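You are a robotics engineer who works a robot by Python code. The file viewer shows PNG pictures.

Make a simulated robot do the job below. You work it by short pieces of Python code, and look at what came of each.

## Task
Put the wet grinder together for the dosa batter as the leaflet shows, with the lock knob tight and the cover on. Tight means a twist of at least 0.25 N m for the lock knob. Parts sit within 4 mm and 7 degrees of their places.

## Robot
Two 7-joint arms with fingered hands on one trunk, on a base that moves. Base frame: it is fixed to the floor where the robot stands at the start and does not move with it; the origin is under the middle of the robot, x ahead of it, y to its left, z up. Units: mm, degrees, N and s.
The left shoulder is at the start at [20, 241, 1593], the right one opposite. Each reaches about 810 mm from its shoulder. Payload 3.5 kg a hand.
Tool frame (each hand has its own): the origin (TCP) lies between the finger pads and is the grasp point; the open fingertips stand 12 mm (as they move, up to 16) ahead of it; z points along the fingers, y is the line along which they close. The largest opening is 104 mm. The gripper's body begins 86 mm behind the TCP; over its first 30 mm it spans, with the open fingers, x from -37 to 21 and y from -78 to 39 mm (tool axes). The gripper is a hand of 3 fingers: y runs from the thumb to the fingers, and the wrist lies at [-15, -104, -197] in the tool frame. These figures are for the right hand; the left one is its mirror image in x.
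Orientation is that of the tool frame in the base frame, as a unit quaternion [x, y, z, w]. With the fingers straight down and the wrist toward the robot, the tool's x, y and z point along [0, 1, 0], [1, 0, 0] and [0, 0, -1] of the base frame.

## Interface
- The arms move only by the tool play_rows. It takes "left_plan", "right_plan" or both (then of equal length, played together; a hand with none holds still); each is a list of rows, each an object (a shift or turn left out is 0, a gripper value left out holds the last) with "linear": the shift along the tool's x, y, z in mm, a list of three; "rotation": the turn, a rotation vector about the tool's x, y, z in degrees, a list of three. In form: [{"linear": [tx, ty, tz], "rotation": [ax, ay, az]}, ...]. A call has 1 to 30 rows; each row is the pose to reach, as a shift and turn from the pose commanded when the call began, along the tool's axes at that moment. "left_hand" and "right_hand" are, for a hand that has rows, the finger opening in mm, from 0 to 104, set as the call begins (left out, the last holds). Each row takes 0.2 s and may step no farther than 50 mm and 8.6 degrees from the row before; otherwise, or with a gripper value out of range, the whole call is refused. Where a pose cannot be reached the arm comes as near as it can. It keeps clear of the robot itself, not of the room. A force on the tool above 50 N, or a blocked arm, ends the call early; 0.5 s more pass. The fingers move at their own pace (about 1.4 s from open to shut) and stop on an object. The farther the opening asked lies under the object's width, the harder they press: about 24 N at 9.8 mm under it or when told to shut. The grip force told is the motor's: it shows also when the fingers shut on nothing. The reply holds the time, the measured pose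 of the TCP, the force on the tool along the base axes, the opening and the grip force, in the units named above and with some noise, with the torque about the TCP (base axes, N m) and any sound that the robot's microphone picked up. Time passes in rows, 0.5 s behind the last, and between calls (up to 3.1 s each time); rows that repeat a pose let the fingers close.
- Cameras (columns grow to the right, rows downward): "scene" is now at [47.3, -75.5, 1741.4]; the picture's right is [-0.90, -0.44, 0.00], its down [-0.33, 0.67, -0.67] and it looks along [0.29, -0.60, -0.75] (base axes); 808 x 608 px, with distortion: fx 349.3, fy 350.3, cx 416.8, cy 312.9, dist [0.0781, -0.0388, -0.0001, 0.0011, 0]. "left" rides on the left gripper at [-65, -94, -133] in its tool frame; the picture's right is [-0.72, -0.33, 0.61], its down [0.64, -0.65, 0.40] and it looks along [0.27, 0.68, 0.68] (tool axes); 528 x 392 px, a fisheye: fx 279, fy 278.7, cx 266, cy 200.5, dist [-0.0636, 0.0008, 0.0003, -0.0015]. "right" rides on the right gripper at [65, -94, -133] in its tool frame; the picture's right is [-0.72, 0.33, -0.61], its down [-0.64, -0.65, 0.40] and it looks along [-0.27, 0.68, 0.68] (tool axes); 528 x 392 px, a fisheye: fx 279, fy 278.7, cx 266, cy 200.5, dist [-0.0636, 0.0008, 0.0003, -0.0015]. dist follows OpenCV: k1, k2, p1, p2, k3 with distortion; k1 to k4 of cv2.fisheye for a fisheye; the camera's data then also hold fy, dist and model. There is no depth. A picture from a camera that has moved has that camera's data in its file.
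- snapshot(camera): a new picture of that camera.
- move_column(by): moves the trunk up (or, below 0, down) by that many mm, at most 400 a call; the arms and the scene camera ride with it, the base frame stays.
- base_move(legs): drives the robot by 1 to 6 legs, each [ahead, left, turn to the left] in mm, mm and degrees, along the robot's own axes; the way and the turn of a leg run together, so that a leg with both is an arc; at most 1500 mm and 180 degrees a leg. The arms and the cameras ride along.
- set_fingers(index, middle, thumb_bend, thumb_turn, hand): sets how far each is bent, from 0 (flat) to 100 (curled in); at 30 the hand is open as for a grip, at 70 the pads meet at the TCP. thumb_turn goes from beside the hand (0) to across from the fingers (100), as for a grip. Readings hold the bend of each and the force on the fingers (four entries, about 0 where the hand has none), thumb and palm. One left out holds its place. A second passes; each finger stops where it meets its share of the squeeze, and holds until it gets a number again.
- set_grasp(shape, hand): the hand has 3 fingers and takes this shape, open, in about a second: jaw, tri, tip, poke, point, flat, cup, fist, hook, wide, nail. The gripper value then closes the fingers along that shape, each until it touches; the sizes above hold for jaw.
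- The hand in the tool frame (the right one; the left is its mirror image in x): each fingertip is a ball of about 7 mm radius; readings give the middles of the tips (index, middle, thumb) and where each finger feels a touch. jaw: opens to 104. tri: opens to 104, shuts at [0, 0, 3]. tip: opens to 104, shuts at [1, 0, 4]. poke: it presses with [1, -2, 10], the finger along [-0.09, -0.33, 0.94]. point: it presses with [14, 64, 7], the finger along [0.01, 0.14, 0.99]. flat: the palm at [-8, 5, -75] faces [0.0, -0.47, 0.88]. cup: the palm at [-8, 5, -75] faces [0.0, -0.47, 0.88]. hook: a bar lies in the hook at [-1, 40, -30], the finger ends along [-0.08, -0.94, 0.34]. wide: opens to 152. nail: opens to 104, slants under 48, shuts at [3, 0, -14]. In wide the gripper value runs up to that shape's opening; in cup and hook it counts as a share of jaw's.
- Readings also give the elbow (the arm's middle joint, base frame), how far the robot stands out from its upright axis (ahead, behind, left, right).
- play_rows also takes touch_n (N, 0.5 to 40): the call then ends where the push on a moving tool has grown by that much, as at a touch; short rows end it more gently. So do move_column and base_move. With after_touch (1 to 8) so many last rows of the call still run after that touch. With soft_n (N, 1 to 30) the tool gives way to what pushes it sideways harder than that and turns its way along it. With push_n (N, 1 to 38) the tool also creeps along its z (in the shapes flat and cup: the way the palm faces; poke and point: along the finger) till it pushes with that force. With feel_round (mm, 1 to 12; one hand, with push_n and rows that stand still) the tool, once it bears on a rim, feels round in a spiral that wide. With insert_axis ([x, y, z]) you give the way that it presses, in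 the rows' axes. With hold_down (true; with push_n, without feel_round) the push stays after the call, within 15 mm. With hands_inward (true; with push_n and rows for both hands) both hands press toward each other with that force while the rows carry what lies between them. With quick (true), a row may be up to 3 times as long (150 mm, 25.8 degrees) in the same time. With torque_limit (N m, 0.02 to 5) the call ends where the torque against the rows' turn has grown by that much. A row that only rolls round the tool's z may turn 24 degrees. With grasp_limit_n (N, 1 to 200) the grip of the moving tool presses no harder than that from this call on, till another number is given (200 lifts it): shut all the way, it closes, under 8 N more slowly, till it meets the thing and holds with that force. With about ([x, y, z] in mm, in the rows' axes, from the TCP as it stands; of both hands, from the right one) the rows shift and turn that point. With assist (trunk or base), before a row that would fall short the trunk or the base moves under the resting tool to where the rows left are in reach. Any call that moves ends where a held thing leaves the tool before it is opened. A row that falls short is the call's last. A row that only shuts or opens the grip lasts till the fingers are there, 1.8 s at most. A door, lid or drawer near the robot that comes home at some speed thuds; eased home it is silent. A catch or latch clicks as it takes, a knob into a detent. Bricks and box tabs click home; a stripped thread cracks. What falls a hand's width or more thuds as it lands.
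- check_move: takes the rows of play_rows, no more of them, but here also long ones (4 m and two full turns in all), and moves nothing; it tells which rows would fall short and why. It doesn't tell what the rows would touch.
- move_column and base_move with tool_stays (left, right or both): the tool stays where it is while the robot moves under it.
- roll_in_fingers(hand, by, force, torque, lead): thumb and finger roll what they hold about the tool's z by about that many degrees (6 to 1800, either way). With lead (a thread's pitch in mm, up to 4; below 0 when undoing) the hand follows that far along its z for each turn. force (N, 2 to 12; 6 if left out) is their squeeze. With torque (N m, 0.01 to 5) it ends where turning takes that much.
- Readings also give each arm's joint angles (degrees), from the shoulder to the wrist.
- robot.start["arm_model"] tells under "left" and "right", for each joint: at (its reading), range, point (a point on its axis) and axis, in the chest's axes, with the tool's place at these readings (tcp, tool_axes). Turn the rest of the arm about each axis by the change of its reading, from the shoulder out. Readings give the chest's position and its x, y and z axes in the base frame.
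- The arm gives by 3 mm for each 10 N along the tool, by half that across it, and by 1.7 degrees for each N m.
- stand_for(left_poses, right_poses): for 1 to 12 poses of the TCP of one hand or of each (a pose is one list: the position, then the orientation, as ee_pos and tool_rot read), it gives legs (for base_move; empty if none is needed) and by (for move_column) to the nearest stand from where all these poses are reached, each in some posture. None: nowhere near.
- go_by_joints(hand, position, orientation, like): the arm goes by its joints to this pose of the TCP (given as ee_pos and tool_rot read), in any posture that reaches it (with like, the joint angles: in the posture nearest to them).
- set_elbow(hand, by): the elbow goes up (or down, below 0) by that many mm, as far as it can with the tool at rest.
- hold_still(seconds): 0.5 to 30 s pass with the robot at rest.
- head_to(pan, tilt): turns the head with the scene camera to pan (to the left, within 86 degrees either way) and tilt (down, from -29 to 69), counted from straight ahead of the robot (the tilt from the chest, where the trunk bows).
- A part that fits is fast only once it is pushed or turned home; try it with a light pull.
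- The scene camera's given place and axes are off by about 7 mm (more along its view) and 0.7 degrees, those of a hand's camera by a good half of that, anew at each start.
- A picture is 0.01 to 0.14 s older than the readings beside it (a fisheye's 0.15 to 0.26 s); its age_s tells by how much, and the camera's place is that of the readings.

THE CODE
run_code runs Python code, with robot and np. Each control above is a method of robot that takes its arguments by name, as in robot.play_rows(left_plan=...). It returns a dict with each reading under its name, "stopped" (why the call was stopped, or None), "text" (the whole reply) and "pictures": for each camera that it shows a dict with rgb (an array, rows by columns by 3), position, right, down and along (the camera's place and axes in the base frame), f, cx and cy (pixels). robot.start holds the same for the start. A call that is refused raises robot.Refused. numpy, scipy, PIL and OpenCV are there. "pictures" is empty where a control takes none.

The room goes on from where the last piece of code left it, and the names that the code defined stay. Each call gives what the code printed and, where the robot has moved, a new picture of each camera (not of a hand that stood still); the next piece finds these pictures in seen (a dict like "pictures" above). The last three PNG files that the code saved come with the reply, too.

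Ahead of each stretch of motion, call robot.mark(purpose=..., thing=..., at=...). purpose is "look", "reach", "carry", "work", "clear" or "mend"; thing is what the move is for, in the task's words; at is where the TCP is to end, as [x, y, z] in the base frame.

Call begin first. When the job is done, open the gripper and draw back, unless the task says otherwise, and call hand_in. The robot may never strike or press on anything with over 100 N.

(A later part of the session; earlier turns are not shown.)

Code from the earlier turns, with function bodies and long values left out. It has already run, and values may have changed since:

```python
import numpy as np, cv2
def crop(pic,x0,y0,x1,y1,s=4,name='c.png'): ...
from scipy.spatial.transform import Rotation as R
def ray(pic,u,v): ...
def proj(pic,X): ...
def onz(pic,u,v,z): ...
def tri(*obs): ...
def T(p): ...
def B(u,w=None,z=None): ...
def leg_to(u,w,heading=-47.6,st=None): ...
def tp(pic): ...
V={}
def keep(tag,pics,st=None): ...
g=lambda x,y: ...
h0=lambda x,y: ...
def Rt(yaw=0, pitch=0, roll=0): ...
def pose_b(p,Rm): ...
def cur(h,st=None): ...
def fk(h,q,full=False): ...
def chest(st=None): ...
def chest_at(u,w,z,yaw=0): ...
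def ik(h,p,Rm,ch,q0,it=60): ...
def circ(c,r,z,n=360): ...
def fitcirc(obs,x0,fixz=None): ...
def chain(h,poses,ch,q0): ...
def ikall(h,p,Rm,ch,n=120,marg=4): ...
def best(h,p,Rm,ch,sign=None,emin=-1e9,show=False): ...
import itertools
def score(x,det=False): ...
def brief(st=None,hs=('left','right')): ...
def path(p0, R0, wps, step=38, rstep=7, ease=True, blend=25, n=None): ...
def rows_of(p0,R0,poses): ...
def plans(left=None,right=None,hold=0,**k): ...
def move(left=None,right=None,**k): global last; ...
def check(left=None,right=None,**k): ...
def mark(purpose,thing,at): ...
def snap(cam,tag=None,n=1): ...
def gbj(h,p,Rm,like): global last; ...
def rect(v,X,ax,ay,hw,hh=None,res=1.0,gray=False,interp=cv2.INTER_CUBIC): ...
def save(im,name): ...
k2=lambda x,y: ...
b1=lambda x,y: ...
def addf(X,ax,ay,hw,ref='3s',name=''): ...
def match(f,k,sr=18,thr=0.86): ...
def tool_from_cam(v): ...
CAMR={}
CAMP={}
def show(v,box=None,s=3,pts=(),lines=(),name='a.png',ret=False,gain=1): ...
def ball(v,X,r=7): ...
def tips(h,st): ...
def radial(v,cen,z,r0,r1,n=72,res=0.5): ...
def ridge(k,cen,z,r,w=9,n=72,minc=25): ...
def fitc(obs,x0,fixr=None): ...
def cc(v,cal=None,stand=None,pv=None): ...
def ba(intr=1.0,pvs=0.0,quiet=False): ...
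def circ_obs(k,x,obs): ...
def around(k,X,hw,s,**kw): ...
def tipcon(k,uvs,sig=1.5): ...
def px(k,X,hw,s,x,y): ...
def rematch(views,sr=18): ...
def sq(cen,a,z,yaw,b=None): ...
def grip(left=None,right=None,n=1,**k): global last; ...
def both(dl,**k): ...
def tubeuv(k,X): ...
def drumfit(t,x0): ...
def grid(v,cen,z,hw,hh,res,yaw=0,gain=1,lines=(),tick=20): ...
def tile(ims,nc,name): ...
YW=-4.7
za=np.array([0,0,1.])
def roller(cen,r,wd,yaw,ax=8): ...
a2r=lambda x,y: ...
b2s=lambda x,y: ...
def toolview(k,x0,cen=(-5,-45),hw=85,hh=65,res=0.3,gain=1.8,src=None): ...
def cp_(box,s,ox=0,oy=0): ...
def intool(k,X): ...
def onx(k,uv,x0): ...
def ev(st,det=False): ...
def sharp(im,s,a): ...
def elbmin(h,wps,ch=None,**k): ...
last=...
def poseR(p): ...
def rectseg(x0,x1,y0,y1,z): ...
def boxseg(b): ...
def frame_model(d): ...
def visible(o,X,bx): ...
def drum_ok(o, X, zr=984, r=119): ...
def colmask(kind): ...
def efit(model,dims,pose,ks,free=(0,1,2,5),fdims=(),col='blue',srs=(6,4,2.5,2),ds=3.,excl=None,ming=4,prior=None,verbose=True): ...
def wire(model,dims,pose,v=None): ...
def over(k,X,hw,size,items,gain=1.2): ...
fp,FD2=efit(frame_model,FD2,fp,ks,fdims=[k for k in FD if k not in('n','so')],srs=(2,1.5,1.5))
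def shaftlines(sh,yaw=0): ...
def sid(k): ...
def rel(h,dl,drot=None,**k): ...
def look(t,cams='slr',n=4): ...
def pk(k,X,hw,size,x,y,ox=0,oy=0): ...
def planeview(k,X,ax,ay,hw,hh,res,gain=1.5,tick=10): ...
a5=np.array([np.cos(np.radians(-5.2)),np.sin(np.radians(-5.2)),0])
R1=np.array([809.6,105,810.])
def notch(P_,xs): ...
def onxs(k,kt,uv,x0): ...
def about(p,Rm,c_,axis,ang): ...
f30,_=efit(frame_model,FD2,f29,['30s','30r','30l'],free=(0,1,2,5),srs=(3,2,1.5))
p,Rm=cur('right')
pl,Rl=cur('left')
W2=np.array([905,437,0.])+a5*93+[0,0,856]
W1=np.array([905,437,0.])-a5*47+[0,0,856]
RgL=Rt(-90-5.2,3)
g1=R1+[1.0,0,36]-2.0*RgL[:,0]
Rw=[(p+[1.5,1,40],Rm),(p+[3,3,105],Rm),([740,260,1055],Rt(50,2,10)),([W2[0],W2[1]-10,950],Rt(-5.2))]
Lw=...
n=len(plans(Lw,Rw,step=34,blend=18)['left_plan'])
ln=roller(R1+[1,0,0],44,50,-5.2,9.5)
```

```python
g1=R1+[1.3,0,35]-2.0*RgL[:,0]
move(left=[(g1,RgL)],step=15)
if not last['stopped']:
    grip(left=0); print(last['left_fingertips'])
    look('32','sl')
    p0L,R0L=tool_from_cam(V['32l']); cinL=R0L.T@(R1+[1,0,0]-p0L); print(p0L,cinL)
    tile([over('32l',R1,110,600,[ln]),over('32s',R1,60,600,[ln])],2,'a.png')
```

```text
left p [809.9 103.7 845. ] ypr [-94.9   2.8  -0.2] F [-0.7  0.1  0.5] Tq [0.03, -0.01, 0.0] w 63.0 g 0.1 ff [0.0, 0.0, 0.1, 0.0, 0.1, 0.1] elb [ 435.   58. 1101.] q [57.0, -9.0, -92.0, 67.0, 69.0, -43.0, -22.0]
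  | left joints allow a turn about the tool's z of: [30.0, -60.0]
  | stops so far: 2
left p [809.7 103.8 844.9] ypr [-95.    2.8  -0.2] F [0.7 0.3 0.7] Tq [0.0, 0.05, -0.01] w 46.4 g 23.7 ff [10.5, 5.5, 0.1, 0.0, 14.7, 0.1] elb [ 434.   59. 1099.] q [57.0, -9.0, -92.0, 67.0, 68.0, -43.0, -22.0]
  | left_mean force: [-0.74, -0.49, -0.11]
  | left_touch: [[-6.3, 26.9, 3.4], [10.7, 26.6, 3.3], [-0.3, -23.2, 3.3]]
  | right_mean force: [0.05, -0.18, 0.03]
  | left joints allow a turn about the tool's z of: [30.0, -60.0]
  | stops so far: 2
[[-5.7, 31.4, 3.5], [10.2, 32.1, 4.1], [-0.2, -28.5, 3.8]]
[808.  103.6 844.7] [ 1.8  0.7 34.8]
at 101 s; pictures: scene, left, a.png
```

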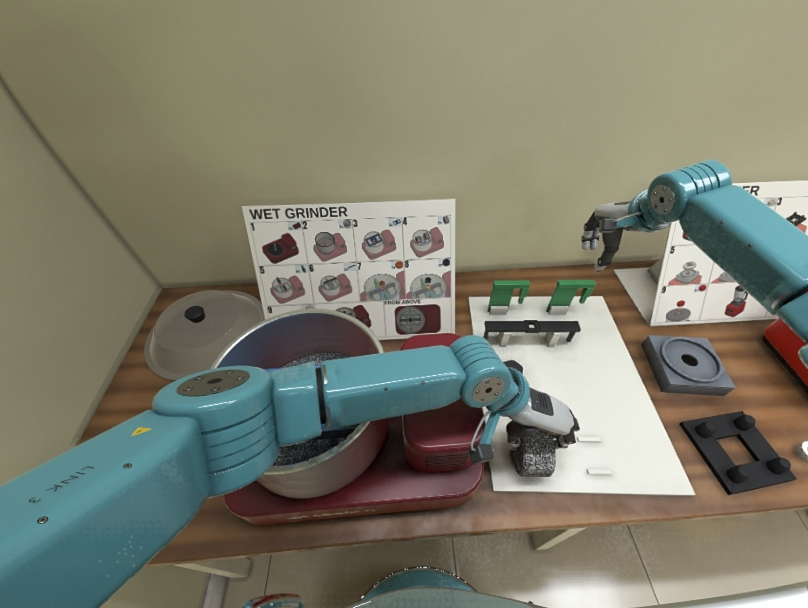

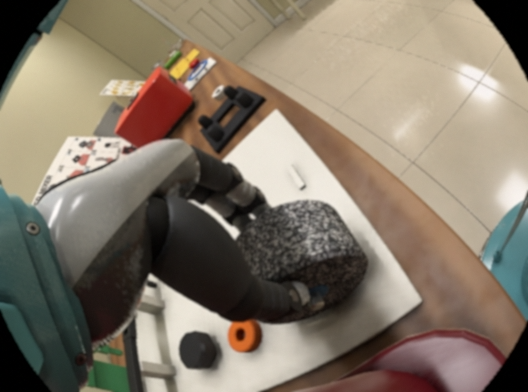

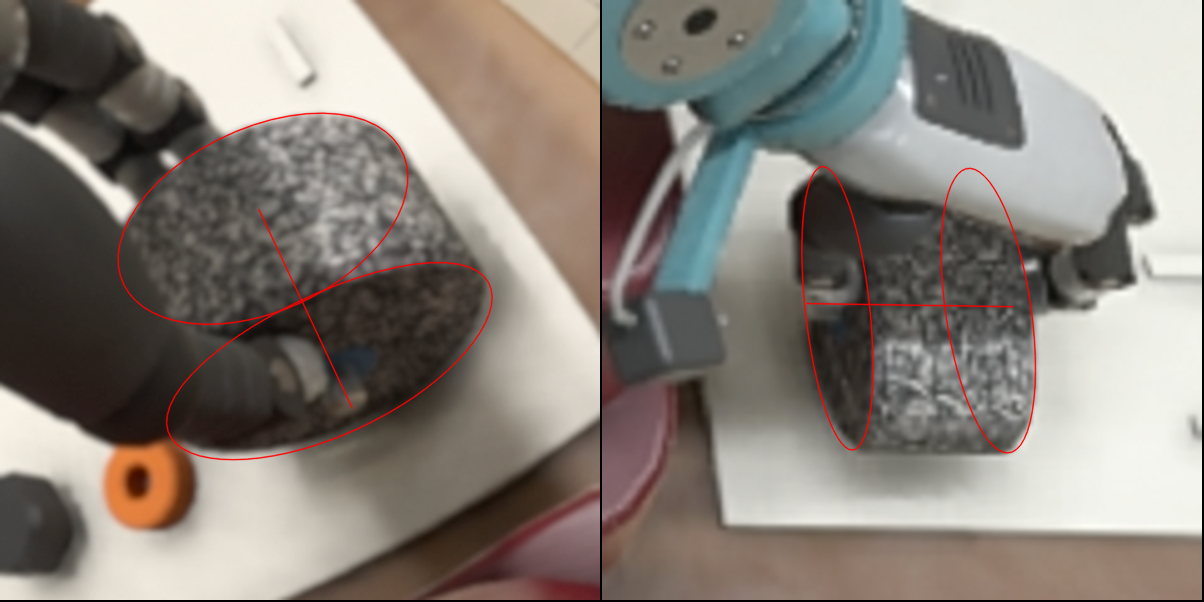

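```python
FP=np.array([454.3,173.2,922.4,0,0,-0.6]); fa=poseR(FP)[:,0]; fb=poseR(FP)[:,1]; bayL=FP[:3]-fa*60.2
mark('carry','left roller stone',[bayL[0],bayL[1]+12,940])
rel('left',[[0,0,3],[0,0,30]],step=8,blend=1)
print(last['left_fingertips'])
```

```text
left p [809.6 104.4 875. ] ypr [-94.9   2.7  -0.1] F [-0.6  0.4 -8. ] Tq [0.04, 0.02, 0.02] w 41.0 g 23.7 ff [13.8, 7.3, 0.0, 0.0, 21.1, 0.0] elb [ 425.   67. 1110.] q [60.0, -8.0, -90.0, 72.0, 67.0, -46.0, -18.0]
  | left_touch: [[-6.4, 26.3, 4.3], [10.7, 26.2, 3.8], [0.5, -24.5, 2.6]]
  | left joints allow a turn about the tool's z of: [40.0, -70.0]
  | stops so far: 2
[[-5.8, 29.3, 3.5], [11.0, 31.3, 4.5], [-0.2, -29.3, 3.0]]
at 103 s; pictures: scene, left
```

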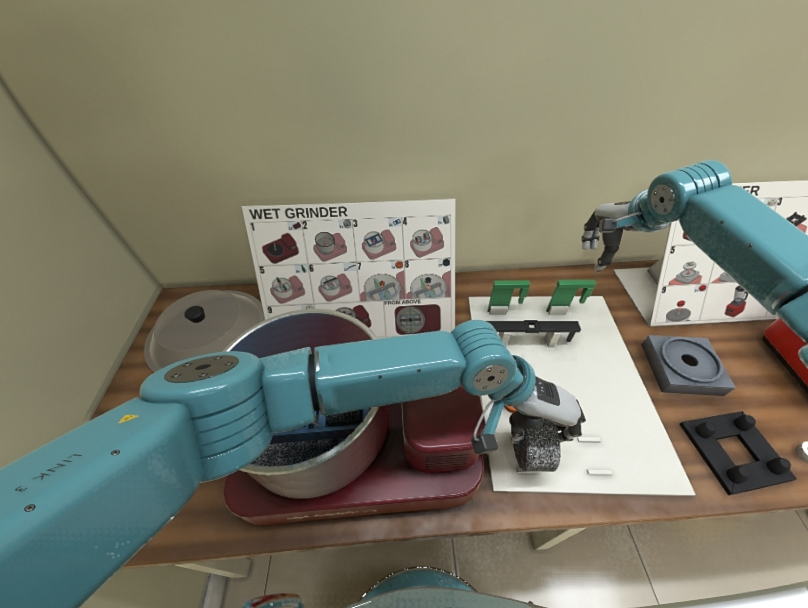

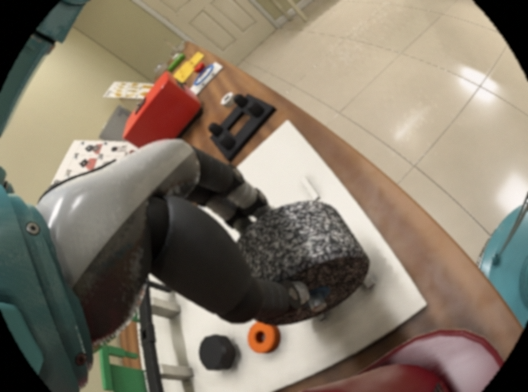

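```python
p,Rm=cur('left'); R0_=Rt(-90+FP[5],3)
def tcp_for(cen,Rn,cin): return np.array(cen,float)-Rn@cin
Rr24=R.from_rotvec(fa*-25,degrees=True).as_matrix()@R0_;Rr8=R.from_rotvec(fa*-8,degrees=True).as_matrix()@R0_
cinL2=cinL+[0.5,0.5,1]
Lw=[(p+[0,5,120],Rm),([740,125,1065],Rt(-94,3)),([560,160,1100],R0_),(tcp_for([bayL[0]+4,bayL[1],1063],R0_,cinL2),R0_),(tcp_for([bayL[0]-1,bayL[1],1030],Rr8,cinL2),Rr8),(tcp_for([bayL[0],bayL[1]-1.5,978],Rr24,cinL2),Rr24)]
print(elbmin('left',Lw,step=30))
r=check(left=Lw,step=30,blend=14)
if 'every row is in reach' in r['text']:
    move(left=Lw,step=30,blend=14,hold=1)
    look('33','sl')
    p,Rm=tool_from_cam(V['33l']); cen=p+Rm@cinL2; print(p,cen,bayL,last['left_fingertips'])
    f33,_=efit(frame_model,FD2,FP,['33s','33l'],free=(0,1,5),srs=(3,2,1.5))
    for k in('33s','33l'): efit(frame_model,FD2,f33,[k],free=(0,1),srs=(3,2,1.5))
    ln=roller(cen,44,50,FP[5],9.5)
    tile([over('33l',cen,120,620,[ln,(frame_model,FD2,f33)],1.5),over('33s',cen-[-20,0,10],80,620,[ln,(frame_model,FD2,f33)],1.5)],2,'a.png')
```

```text
[425, 422, 420, 418, 409, 390, 369, 347, 322, 295, 269, 243, 219, 197, 175, 156, 138, 123, 110, 100, 103, 115, 130, 143, 149]
25 rows: every row is in reach
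left fingertips at the last pose, as now bent (base frame): [[489.0, -749.0, 1010.0], [498.0, -761.0, 1003.0], [536.0, -713.0, 1005.0]]
left p [ 389.   185.4 1009.6] ypr [-89.6   3.  -24.9] F [-0.6 -0.  -9.1] Tq [0.09, 0.03, 0.01] w 40.7 g 23.9 ff [13.6, 8.2, 0.1, 0.0, 21.7, 0.1] elb [ 154.   28. 1183.] q [67.0, 47.0, -67.0, 82.0, 118.0, -87.0, -52.0]
  | left_touch: [[-5.7, 26.0, 4.4], [10.7, 25.8, 4.3], [-0.3, -23.5, 2.4]]
  | left joints allow a turn about the tool's z of: [90.0, -240.0]
  | stops so far: 2
[ 388.5  186.2 1008.4] [391.6 173.3 975.1] [394.1 173.8 922.4] [[-5.8, 29.3, 3.5], [11.0, 31.3, 4.5], [-0.2, -29.3, 3.0]]
pose [454.34, 171.82, 922.4, 0.0, 0.0, -0.67] {'33s': (449, 0.27), '33l': (59, 0.73)} {}
pose [454.39, 171.68, 922.4, 0.0, 0.0, -0.67] {'33s': (446, 0.25)} {}
pose [454.17, 173.17, 922.4, 0.0, 0.0, -0.67] {'33l': (87, 0.38)} {}
at 108 s; pictures: scene, left, a.png
```

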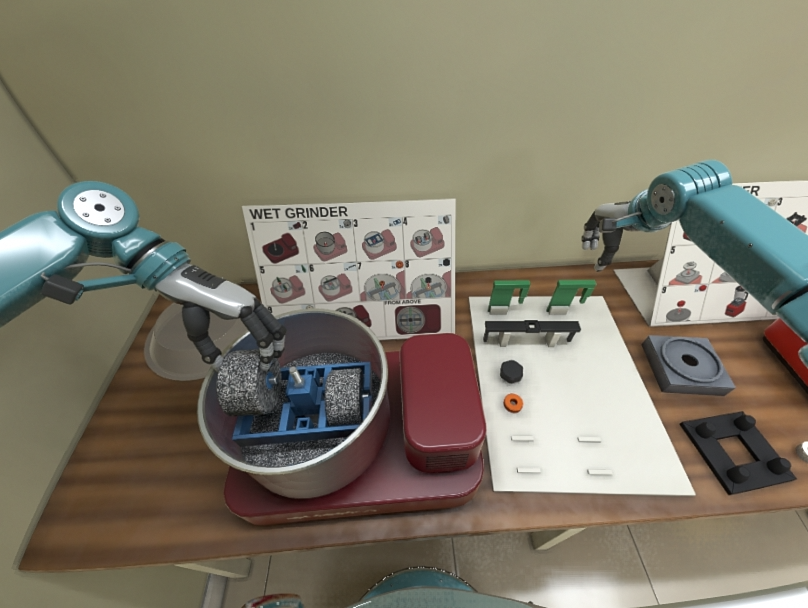

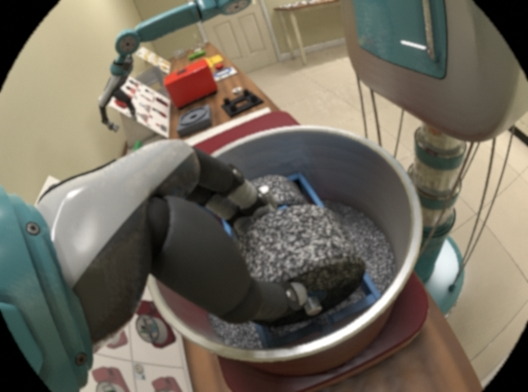

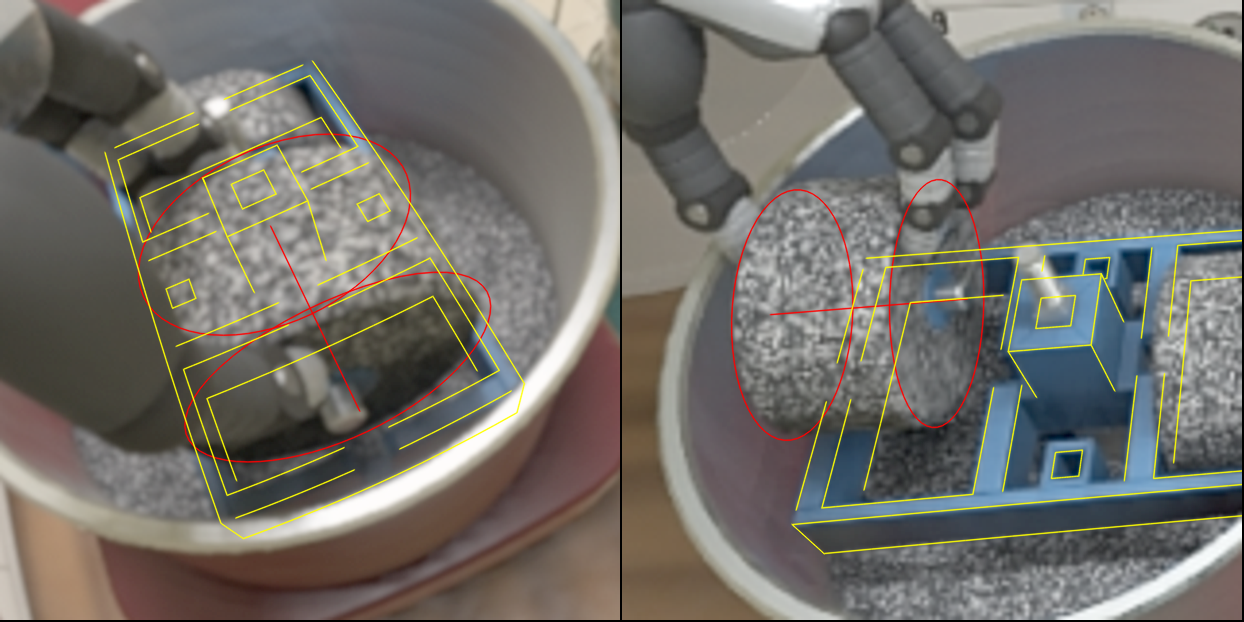

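```python
look('33','sl',8)
def roller6(cen,yaw,tilt=0):
    Rm=poseR([0,0,0,0,tilt,yaw]);t=np.linspace(0,2*np.pi,60);o=[]
    for x,r_ in((25,42.5),(-25,42.5),(23.5,44),(-23.5,44),(25,12),(-25,12),(34.5,5),(-34.5,5)):
        o.append(np.stack([x+0*t,r_*np.cos(t),r_*np.sin(t)],1)@Rm.T+cen)
    return o
c33=cen+[0,3.3,0]
tile([over('33l',c33,85,620,[roller6(c33,-.6)],1.6),over('33s',c33,42,620,[roller6(c33,-.6)],1.4),over('33l',c33,85,620,[],1.6),over('33s',c33,42,620,[],1.4)],2,'a.png')
```

```text
at 108 s; pictures: a.png
```

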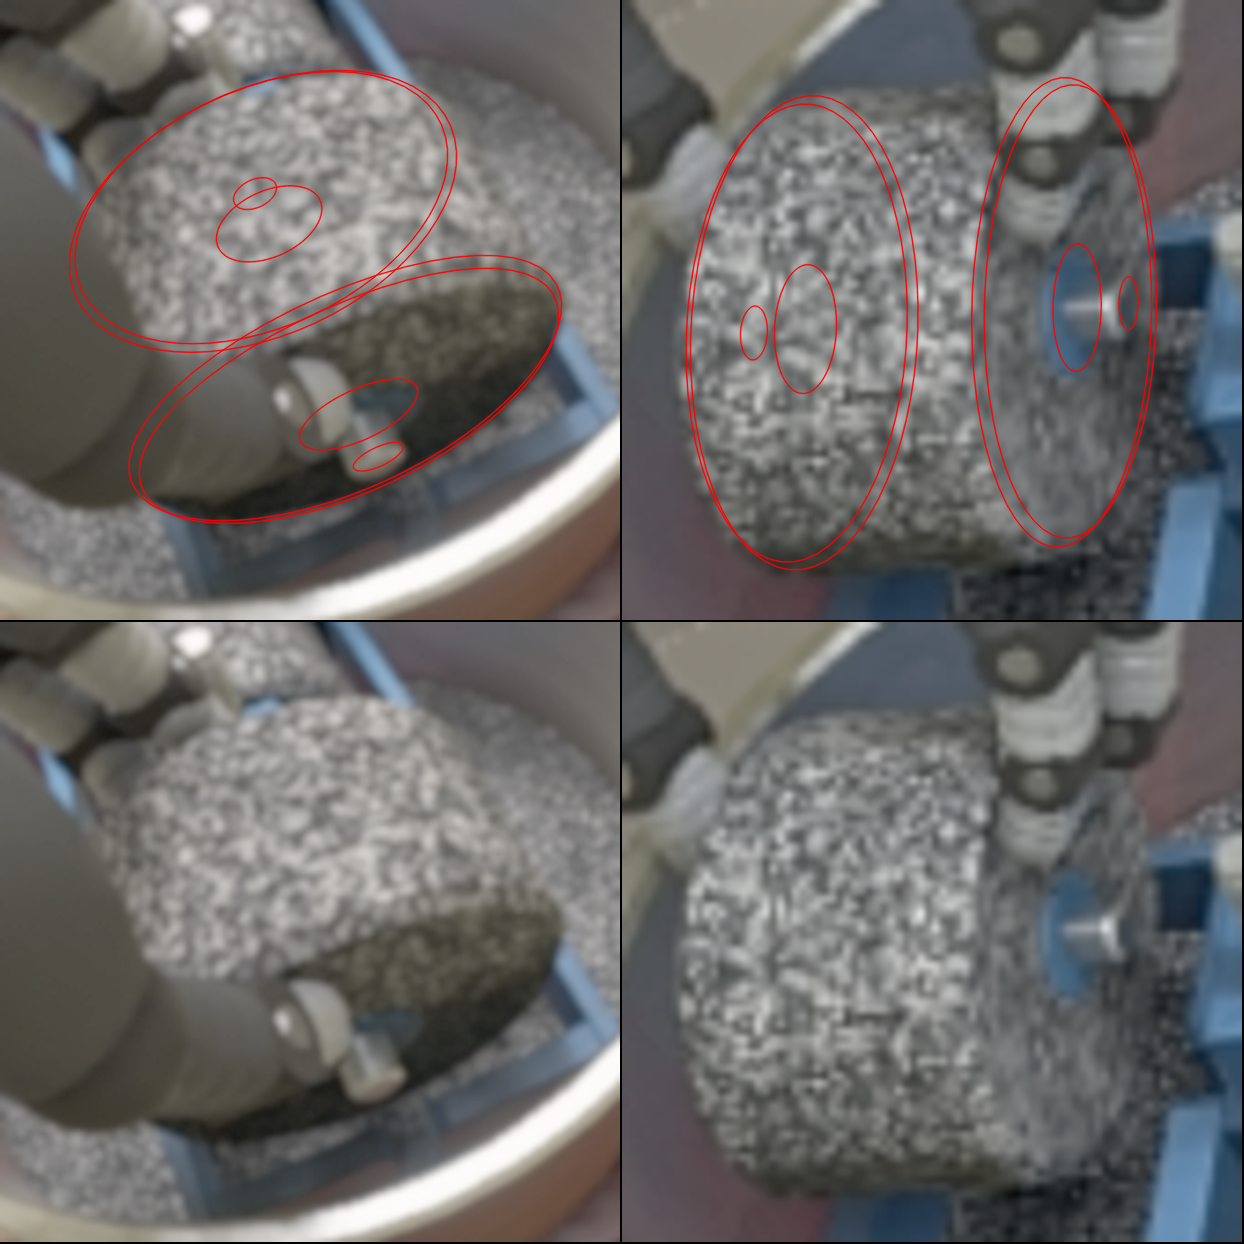

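```python
p,Rm=cur('left'); c_=p+np.array([2,-9,-33.]); q,Rq=about(p,Rm,c_,za,1.8)
move(left=[(q+[3.8,-3.3,-5],Rq),(q+[3.8,-3.3,-76],Rq)],step=4,rstep=1,blend=1,touch_n=7)
look('34','sl',6)
p,Rm=tool_from_cam(V['34l']); cen=p+Rm@(tool_from_cam(V['33l'])[1].T@(c33+[-1.5,.8,0]-tool_from_cam(V['33l'])[0])); print(p,cen,last['left_fingertips'])
f34,_=efit(frame_model,FD2,FP,['34s','34l'],free=(0,1,5),srs=(3,2,1.5))
nt=notch(f34,(-95.5,-86.5,-32.8,-22))
tile([over('34l',cen,85,620,[nt],1.6),over('34s',cen+[10,0,10],50,620,[nt],1.4)],2,'a.png')
```

```text
STOPPED: stopped in row 22 (left hand): the force on the tool changed by as much as was asked; the commanded pose now lies on the row's line, as far along as the tool got
left p [394.2 182.3 941.4] ypr [-88.1   2.8 -24.9] F [ 0.1 -0.2 -4.8] Tq [0.08, 0.07, -0.12] w 40.7 g 24.0 ff [15.1, 9.3, 0.1, 0.0, 23.5, 0.0] elb [ 164.   26. 1158.] q [61.0, 44.0, -68.0, 78.0, 114.0, -82.0, -57.0]
  | left_touch: [[-6.2, 25.6, 4.2], [10.6, 25.5, 2.7], [0.4, -24.2, 2.9]]
  | left joints allow a turn about the tool's z of: [60.0, -240.0]
  | stops so far: 2
  | stopped in row 22 (left hand): the force on the tool changed by as much as was asked; the commanded pose now lies on the row's line, as far along as the tool got
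[392.7 183.1 939.5] [394.3 174.3 906.2] [[-5.8, 29.3, 3.5], [11.4, 30.4, 4.1], [-0.2, -29.3, 3.0]]
pose [454.55, 172.94, 922.4, 0.0, 0.0, -1.08] {'34s': (418, 0.35), '34l': (143, 0.54)} {}
at 113 s; pictures: scene, left, a.png
```

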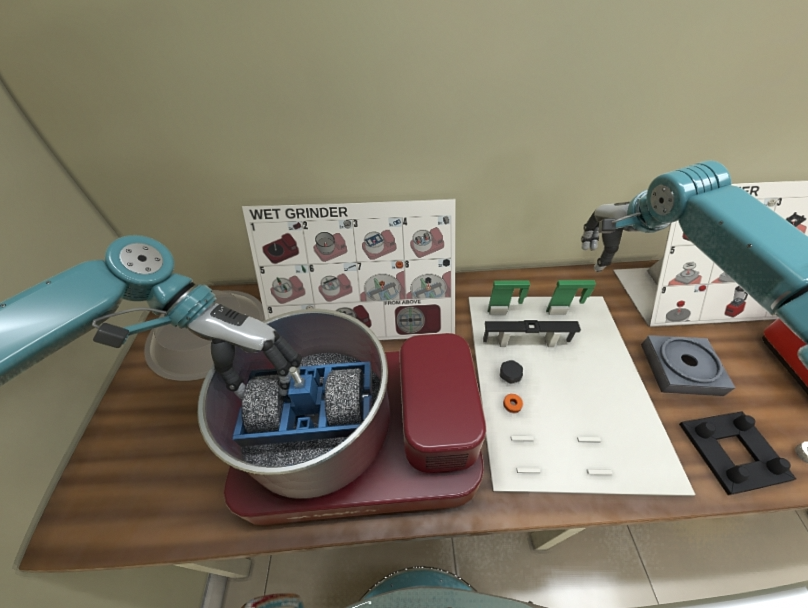

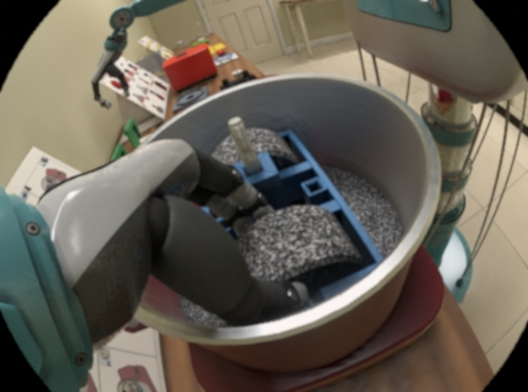

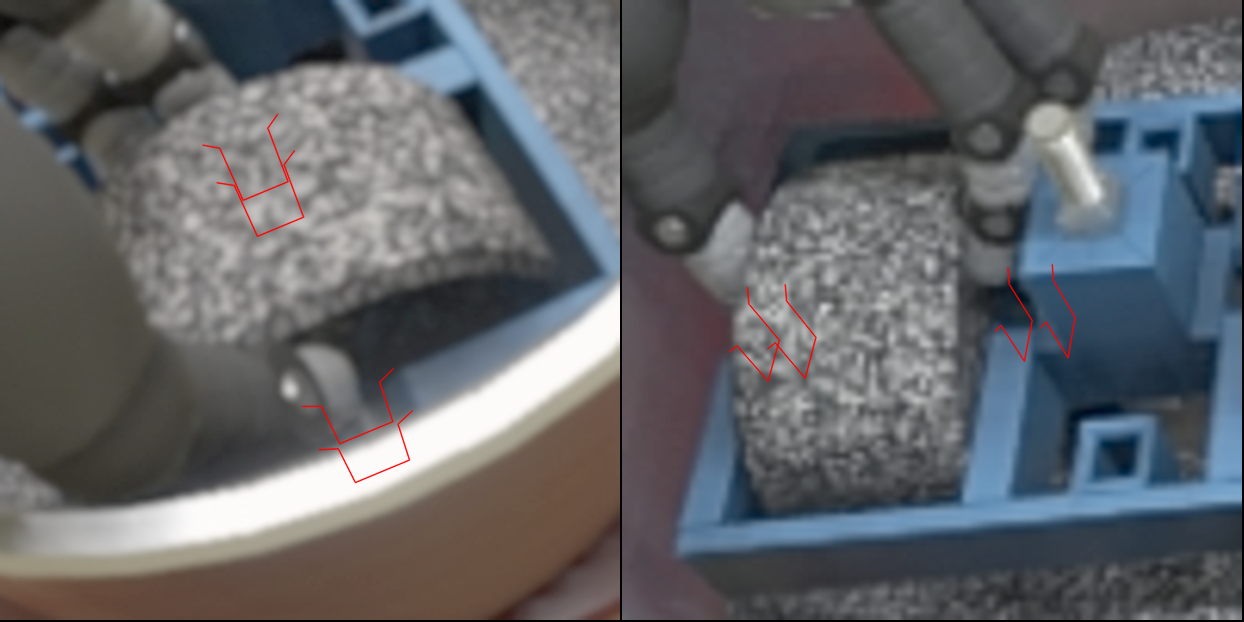

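```python
mark('clear','left roller stone',[392,184,1040])
grip(left=46)
BOW=np.radians(4.4)
def chest_b(u,w,yaw=0,z=1279,bow=4.4,fw=25):
    Rz=R.from_euler('z',90+yaw,degrees=True).as_matrix(); return np.array([u,w,z])+Rz@[fw,0,0],Rz@R.from_euler('y',bow,degrees=True).as_matrix()
def best2(h,p,Rm,ch,zmax=100):
    Q,E,mg=ikall(h,p,Rm,ch)
    if len(Q)==0: return None
    s=1 if h=='left' else -1; El=(E-ch[0])@ch[1]
    ok=((s*El[:,1]>215)|(El[:,0]>200))&(El[:,2]<zmax)&(Q[:,5]<0)&(Q[:,1]<100)
    if not ok.any(): return None
    i=np.argmax(np.where(ok,mg,-1)); return Q[i].round(0),E[i].round(0),round(mg[i])
for st in[(598,-221,0),(598,-221,20),(598,-240,35),(520,-221,0),(520,-221,15),(480,-221,0),(480,-221,10),(440,-221,0),(440,-221,10)]:
    ch=chest_b(*st); s=''
    for ro in(0,15,30):
        s+=f' ro{ro} '+str([(lambda b:b[2] if b else -9)(best2('right',p_,Rm_,ch)) for p_,Rm_ in[([875,440,858],Rt(YW,0,ro)),([454,232,1090],Rt(-90,0,ro)),([454,232,960],Rt(-90,0,ro))]])
    print(st,s,'bar',(lambda b:b[2] if b else -9)(best2('right',[900,365,815],Rt(YW),ch)))
```

```text
left p [394.1 182.3 941.4] ypr [-87.8   2.9 -25.1] F [-0.5 -0.1 -0.2] Tq [0.0, 0.0, -0.01] w 48.0 g 0.0 ff [3.6, 0.7, 0.1, 0.1, 0.2, 0.0] elb [ 164.   26. 1158.] q [61.0, 44.0, -68.0, 77.0, 114.0, -82.0, -57.0]
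  | left_mean force: [-0.12, 0.19, -2.38]
  | left_touch: [[-8.8, 47.0, -18.6], [12.9, 27.7, 5.6], -]
  | right_mean force: [0.0, -0.18, 0.16]
  | left joints allow a turn about the tool's z of: [60.0, -240.0]
  | stops so far: 2
(598, -221, 0)  ro0 [42, -9, -9] ro15 [37, -9, -9] ro30 [18, -9, -9] bar 63
(598, -221, 20)  ro0 [67, 5, 5] ro15 [71, -9, -9] ro30 [62, 6, 6] bar 55
(598, -240, 35)  ro0 [60, -9, -9] ro15 [65, 4, 9] ro30 [63, -9, 17] bar 51
(520, -221, 0)  ro0 [33, -9, -9] ro15 [-9, -9, -9] ro30 [-9, -9, -9] bar 58
(520, -221, 15)  ro0 [62, -9, 5] ro15 [55, -9, -9] ro30 [39, -9, 12] bar 66
(480, -221, 0)  ro0 [21, -9, -9] ro15 [-9, -9, -9] ro30 [-9, 4, 6] bar 52
(480, -221, 10)  ro0 [49, -9, 6] ro15 [37, -9, -9] ro30 [-9, 5, 13] bar 65
(440, -221, 0)  ro0 [-9, 5, 9] ro15 [-9, -9, -9] ro30 [-9, 6, 11] bar 43
(440, -221, 10)  ro0 [41, -9, -9] ro15 [-9, -9, -9] ro30 [-9, 4, 18] bar 58
at 114 s; pictures: scene, left
```

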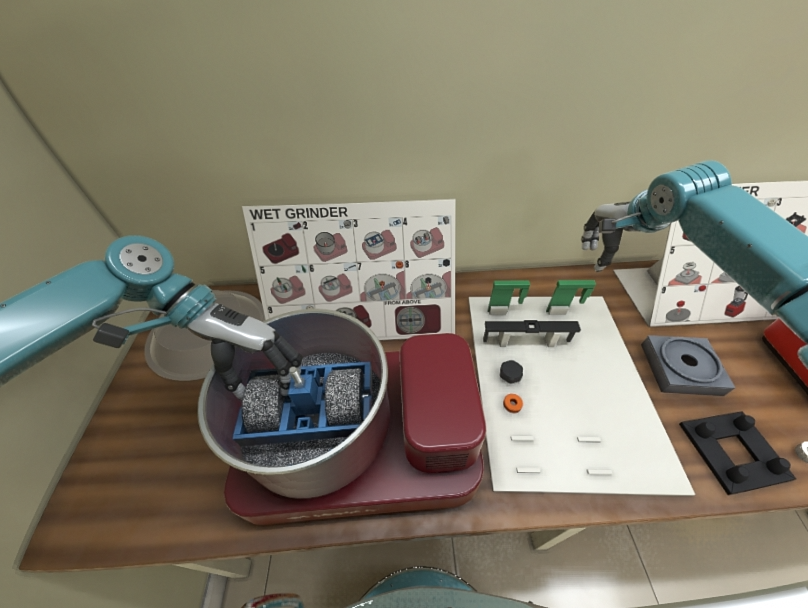

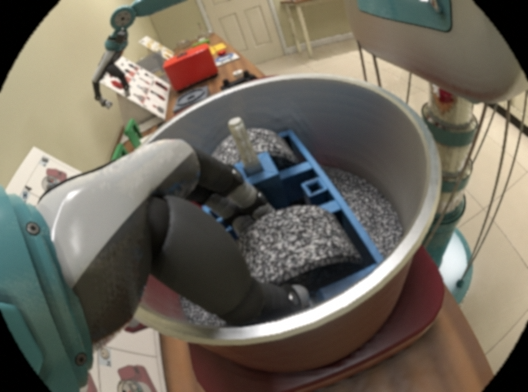

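```python
def chz(u,w,yaw,z):
    bow=np.interp(z,[1150,1279,1405,1590],[9,4.4,0.8,0]); fw=np.interp(z,[1150,1279,1405,1590],[50,25,8,0]); return chest_b(u,w,yaw,z,bow,fw)
mgn=lambda h,ps,ch:[(lambda b:b[2] if b else -9)(best2(h,p_,Rm_,ch)) for p_,Rm_ in ps]
res=[]
for u,yw,z,ro in itertools.product((430,480,540,600),(0,15,30),(1279,1350,1420),(-15,0,15,30)):
    ch=chz(u,-215,yw,z); m=mgn('right',[([454,232,1085],Rt(-90,0,ro)),([454,232,960],Rt(-90,0,ro))],ch)
    res.append((min(m),u,yw,z,ro,m,mgn('right',[([875,440,858],Rt(YW,0,ro))],ch),mgn('right',[([875,440,858],Rt(YW,0,ro))],chest())))
res.sort(key=lambda x:-x[0])
for r_ in res[:10]: print('R',r_)
res=[]
for u,yw,ro in itertools.product((598,640,680,720,780),(-15,-25,-35,-45),(0,-15,-30)):
    ch=chz(u,-221,yw,1279); m=mgn('left',[([875,440,858],Rt(YW,0,ro)),([875,440,950],Rt(YW,0,ro)),([454,232,1085],Rt(-90,0,ro)),([454,232,960],Rt(-90,0,ro))],ch)
    res.append((min(m),u,yw,ro,m,mgn('left',[([454,232,1085],Rt(-90,0,ro)),([454,232,960],Rt(-90,0,ro))],chest())))
res.sort(key=lambda x:-x[0])
for r_ in res[:12]: print('L',r_)
```

```text
R (18, 430, 15, 1350, 30, [19, 18], [-9], [21])
R (18, 430, 30, 1350, 15, [18, 20], [-9], [39])
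R (18, 480, 30, 1420, 30, [18, 19], [-9], [21])
R (18, 540, 30, 1420, 30, [18, 20], [-9], [21])
R (17, 430, 15, 1420, 30, [17, 19], [-9], [21])
R (17, 430, 30, 1420, 15, [19, 17], [-9], [39])
R (17, 480, 30, 1350, 30, [17, 17], [-9], [21])
R (17, 540, 30, 1350, 30, [17, 18], [36], [21])
R (16, 430, 15, 1420, -15, [16, 19], [-9], [41])
R (16, 430, 30, 1350, 30, [16, 17], [-9], [21])
L (32, 720, -25, -15, [37, 45, 32, 40], [39, 46])
L (31, 598, -35, -30, [32, 46, 31, 41], [27, 32])
L (27, 680, -25, -30, [35, 44, 27, 34], [27, 32])
L (27, 780, -15, -15, [30, 38, 27, 37], [39, 46])
L (25, 680, -25, -15, [25, 36, 36, 45], [39, 46])
L (25, 720, -25, 0, [25, 35, 27, 35], [46, 51])
L (24, 640, -35, -15, [38, 47, 24, 33], [39, 46])
L (24, 720, -25, -30, [44, 52, 24, 32], [27, 32])
L (22, 640, -35, -30, [46, 55, 22, 36], [27, 32])
L (22, 680, -35, 0, [38, 45, 22, 28], [46, 51])
L (21, 598, -45, -15, [49, 56, 21, 27], [39, 46])
L (21, 780, -25, 0, [41, 48, 21, 30], [46, 51])
at 114 s; pictures: none, as the robot has not moved
```

```python
WD=dict(x0=-72,x1=7.5,tb=6,th=12,bx=-24,bt=2.5,bh=95,pw=7,ph=42,pg=4,pl=24)
def wiper_model(d):
    # origin: top of the bar above the peg; blade toward -x
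    bx=np.array([((d['x0'],-d['tb'],-d['th']),(d['x1'],d['tb'],0)),((d['x0'],-d['bt'],-d['bh']),(d['bx'],d['bt'],-d['th']+1)),((-d['pw'],-d['tb'],-d['ph']),(d['pw'],d['tb'],-d['th']+1)),((-d['pg'],-d['pg'],-d['ph']-d['pl']),(d['pg'],d['pg'],-d['ph']+1))],float)
    sg=boxseg(bx[0])+[s for b in bx[1:] for s in boxseg(b)[:4]+boxseg(b)[8:]]
    return np.array(sg,float),bx
w1=np.r_[np.array([905,437,0.])-a5*16+[0,0,862],0,0,-5.2]; w2=np.r_[np.array([905,437,0.])+a5*124+[0,0,862],0,0,-5.2]
exs=lambda k,uv,X:X[:,2]<795
ks=['31r','33s','14r','23r','4r']
w1,_=efit(wiper_model,WD,w1,ks,col='green',srs=(4,3),ds=2,excl=exs)
w1,WD2=efit(wiper_model,WD,w1,ks,col='green',fdims=['x0','x1','tb','th','bx','bt','pw','ph','pg','pl'],srs=(2.5,2,1.5),ds=1.5,excl=exs)
w2,_=efit(wiper_model,WD2,w2,['31r','33s','17r'],col='green',srs=(4,3,2,1.5),ds=2,excl=exs)
for k in('31r','33s'): efit(wiper_model,WD2,w2,[k],free=(0,1),col='green',srs=(2,1.5),ds=2,excl=exs)
it=[(wiper_model,WD2,w1),(wiper_model,WD2,w2)]
tile([over('31r',w1[:3]+[-30,0,-40],50,420,it),over('31r',w2[:3]+[-30,0,-30],55,420,it),over('33s',(w1[:3]+w2[:3])/2+[-30,0,-40],58,420,it),over('14r',w1[:3]+[-30,0,-40],45,420,it),over('23r',w1[:3]+[-20,0,-30],35,420,it),over('4r',w2[:3]+[-30,0,-40],30,420,it)],3,'a.png')
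def handcam(h,p,Rm):
    v=dict(V['33l' if h=='left' else '31r']);v['position']=np.array(p)+Rm@CAMP[h];v['right'],v['down'],v['along']=(Rm@CAMR[h]).T;return cc(v)
for pk_ in[([280,200,1020],Rt(-70,0,0)),([290,190,1015],Rt(-80,5,0)),([290,170,1015],Rt(-80,10,-10))]:
    v=handcam('left',*pk_);print(v['position'],proj(v,[[454,131,922],[454,131,1000],[454,60,965],[454,174,1003]]).round(0).tolist(),best2('left',*pk_,chest()),elbmin('left',[pk_])[-1])
```

```text
pose [890.22, 438.78, 862.74, 0.0, 0.0, -5.02] {'31r': (263, 0.55), '33s': (315, 0.37), '14r': (278, 0.49), '23r': (179, 0.64)} {}
pose [890.62, 438.58, 863.73, 0.0, 0.0, -4.43] {'31r': (311, 0.28), '33s': (410, 0.2), '14r': (347, 0.4), '23r': (214, 0.48)} {'x0': -72.6, 'x1': 6.7, 'tb': 6.8, 'th': 12.2, 'bx': -24.3, 'bt': 1.4, 'pw': 7.1, 'ph': 43.7, 'pg': 4.5, 'pl': 22.8}
pose [1029.95, 426.32, 861.53, 0.0, 0.0, -5.07] {'31r': (135, 0.29), '33s': (308, 0.33), '17r': (142, 0.32)} {}
pose [1032.38, 426.19, 861.53, 0.0, 0.0, -5.07] {'31r': (199, 0.21)} {}
pose [1031.41, 427.43, 861.53, 0.0, 0.0, -5.07] {'33s': (308, 0.19)} {}
[ 215.1  107.2 1153.1] [[358.0, 117.0], [326.0, 70.0], [397.0, 65.0], [290.0, 89.0]] (array([ 36.,  65., -27., 104.,  98., -75., -47.]), array([  89.,  -84., 1173.]), 40) 71
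[ 198.9  107.9 1139.5] [[337.0, 140.0], [300.0, 96.0], [368.0, 81.0], [267.0, 118.0]] (array([ 42.,  69., -39., 101., 110., -71., -61.]), array([  82.,  -83., 1192.]), 43) 73
[ 182.8  109.5 1139.1] [[324.0, 174.0], [293.0, 127.0], [361.0, 120.0], [259.0, 144.0]] (array([ 49.,  70., -50.,  95., 122., -75., -65.]), array([  81.,  -77., 1202.]), 40) 75
at 114 s; pictures: a.png
```

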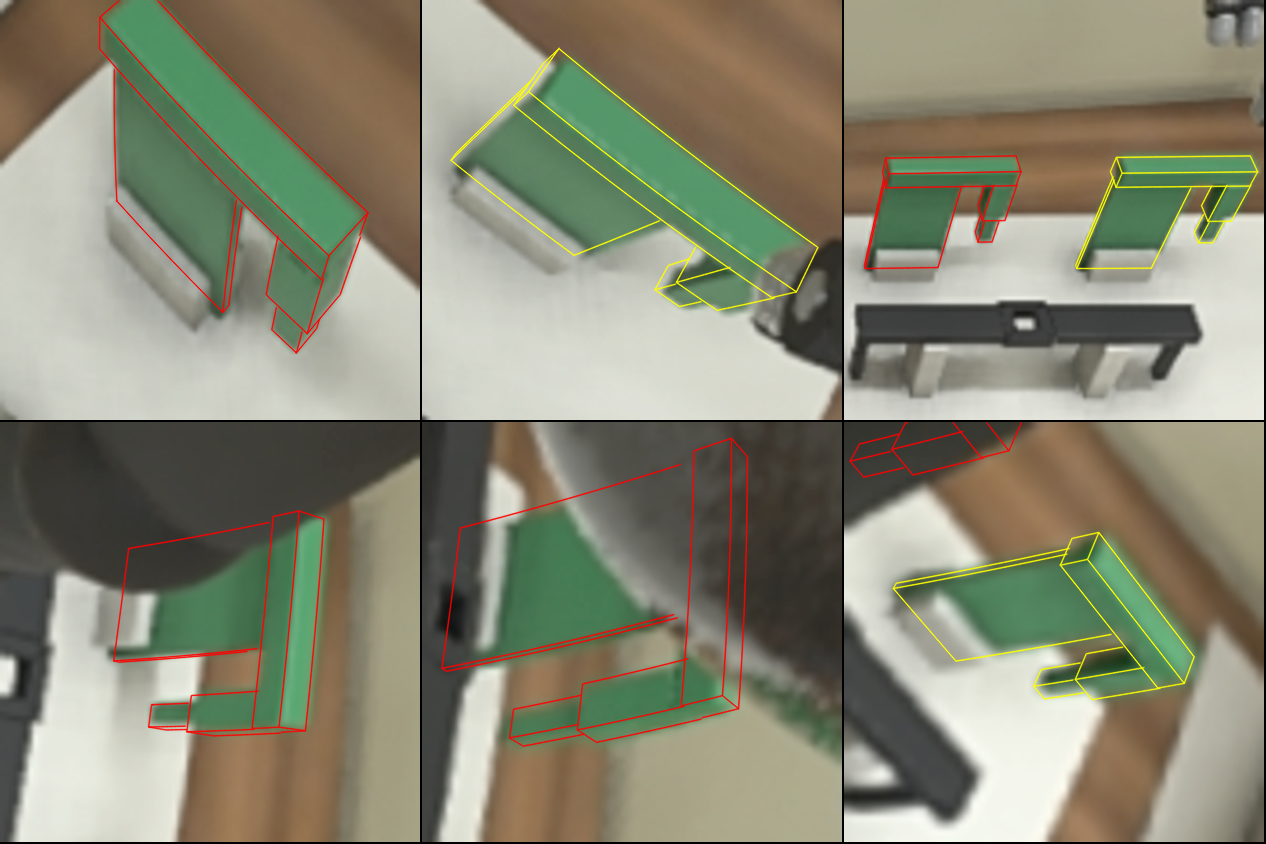

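```python
w2=np.array([1031,426.5,862.5,0,0,-5.1]); Rg=Rt(w2[5]); gw=w2[:3]+poseR(w2)@[-18,0,-2.5]
pl,Rl=cur('left'); PARK=([298,175,1018],Rt(-80,10,-10))
Lw=[(pl+[-1.5,1,35],Rl),(pl+[-4,2,80],Rl),PARK]
Rw=[(gw+[0,0,45],Rg),(gw+[0,0,14],Rg)]
print(elbmin('left',Lw,step=24))
r=check(left=Lw,right=Rw,step=24,blend=12)
if 'every row is in reach' in r['text']:
    mark('reach','first wiper',gw)
    move(left=Lw,right=Rw,step=24,blend=12,right_hand=34,hold=1)
    look('35')
    w2b,_=efit(wiper_model,WD2,w2,['35r','35s'],col='green',free=(0,1,2,5),srs=(4,3,2,1.5),ds=2,excl=exs)
    p,Rm=tool_from_cam(V['35r']);print(p,Rm.T@(w2b[:3]-p))
    f35,_=efit(frame_model,FD2,FP,['35s','35l'],free=(0,1,2,5),srs=(3,2,1.5))
    it=[(wiper_model,WD2,w2b)]
    tile([over('35r',w2[:3]+[-30,0,-20],90,600,it),over('35s',w2[:3]+[-30,0,-20],45,600,it),over('35l',[454,174,930],90,600,[(frame_model,FD2,f35)]),over('35s',[454,174,930],85,600,[])],2,'a.png')
```

```text
[155, 150, 146, 140, 121, 103, 89, 81, 78]
9 rows: every row is in reach
left fingertips at the last pose, as now bent (base frame): [[551.0, -685.0, 1019.0], [564.0, -696.0, 1017.0], [594.0, -639.0, 1008.0]]
right fingertips at the last pose, as now bent (base frame): [[241.0, -1354.0, 870.0], [228.0, -1365.0, 870.0], [198.0, -1308.0, 871.0]]
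left p [ 297.3  174.7 1016.4] ypr [-79.7  10.1 -10.2] F [ 0.2 -0.2  0.6] Tq [-0.01, -0.01, -0.01] w 43.1 g 0.1 ff [0.0, 0.0, 0.0, 0.0, 0.1, 0.0] elb [  84.  -71. 1210.] q [56.0, 70.0, -58.0, 94.0, 124.0, -72.0, -66.0]
right p [1014.1  427.9  872.3] ypr [-5.   0.  -0.3] F [-0.5 -0.5  0.6] Tq [0.01, 0.02, -0.01] w 34.4 g 0.0 ff [0.0, 0.1, 0.0, 0.1, 0.0, 0.0] elb [ 983.   54. 1137.] q [58.0, 32.0, -45.0, 38.0, 52.0, -43.0, 3.0]
  | left joints allow a turn about the tool's z of: [130.0, -200.0]
  | right joints allow a turn about the tool's z of: [50.0, 0.0]
  | stops so far: 2
pose [1032.7, 426.16, 862.14, 0.0, 0.0, -5.51] {'35r': (230, 0.27), '35s': (245, 0.5)} {}
[1015.8  428.2  874. ] [-17.   -0.6  12. ]
pose [454.57, 172.25, 922.96, 0.0, 0.0, -0.3] {'35s': (472, 0.24), '35l': (311, 0.39)} {}
at 116 s; pictures: scene, right, left, a.png
```

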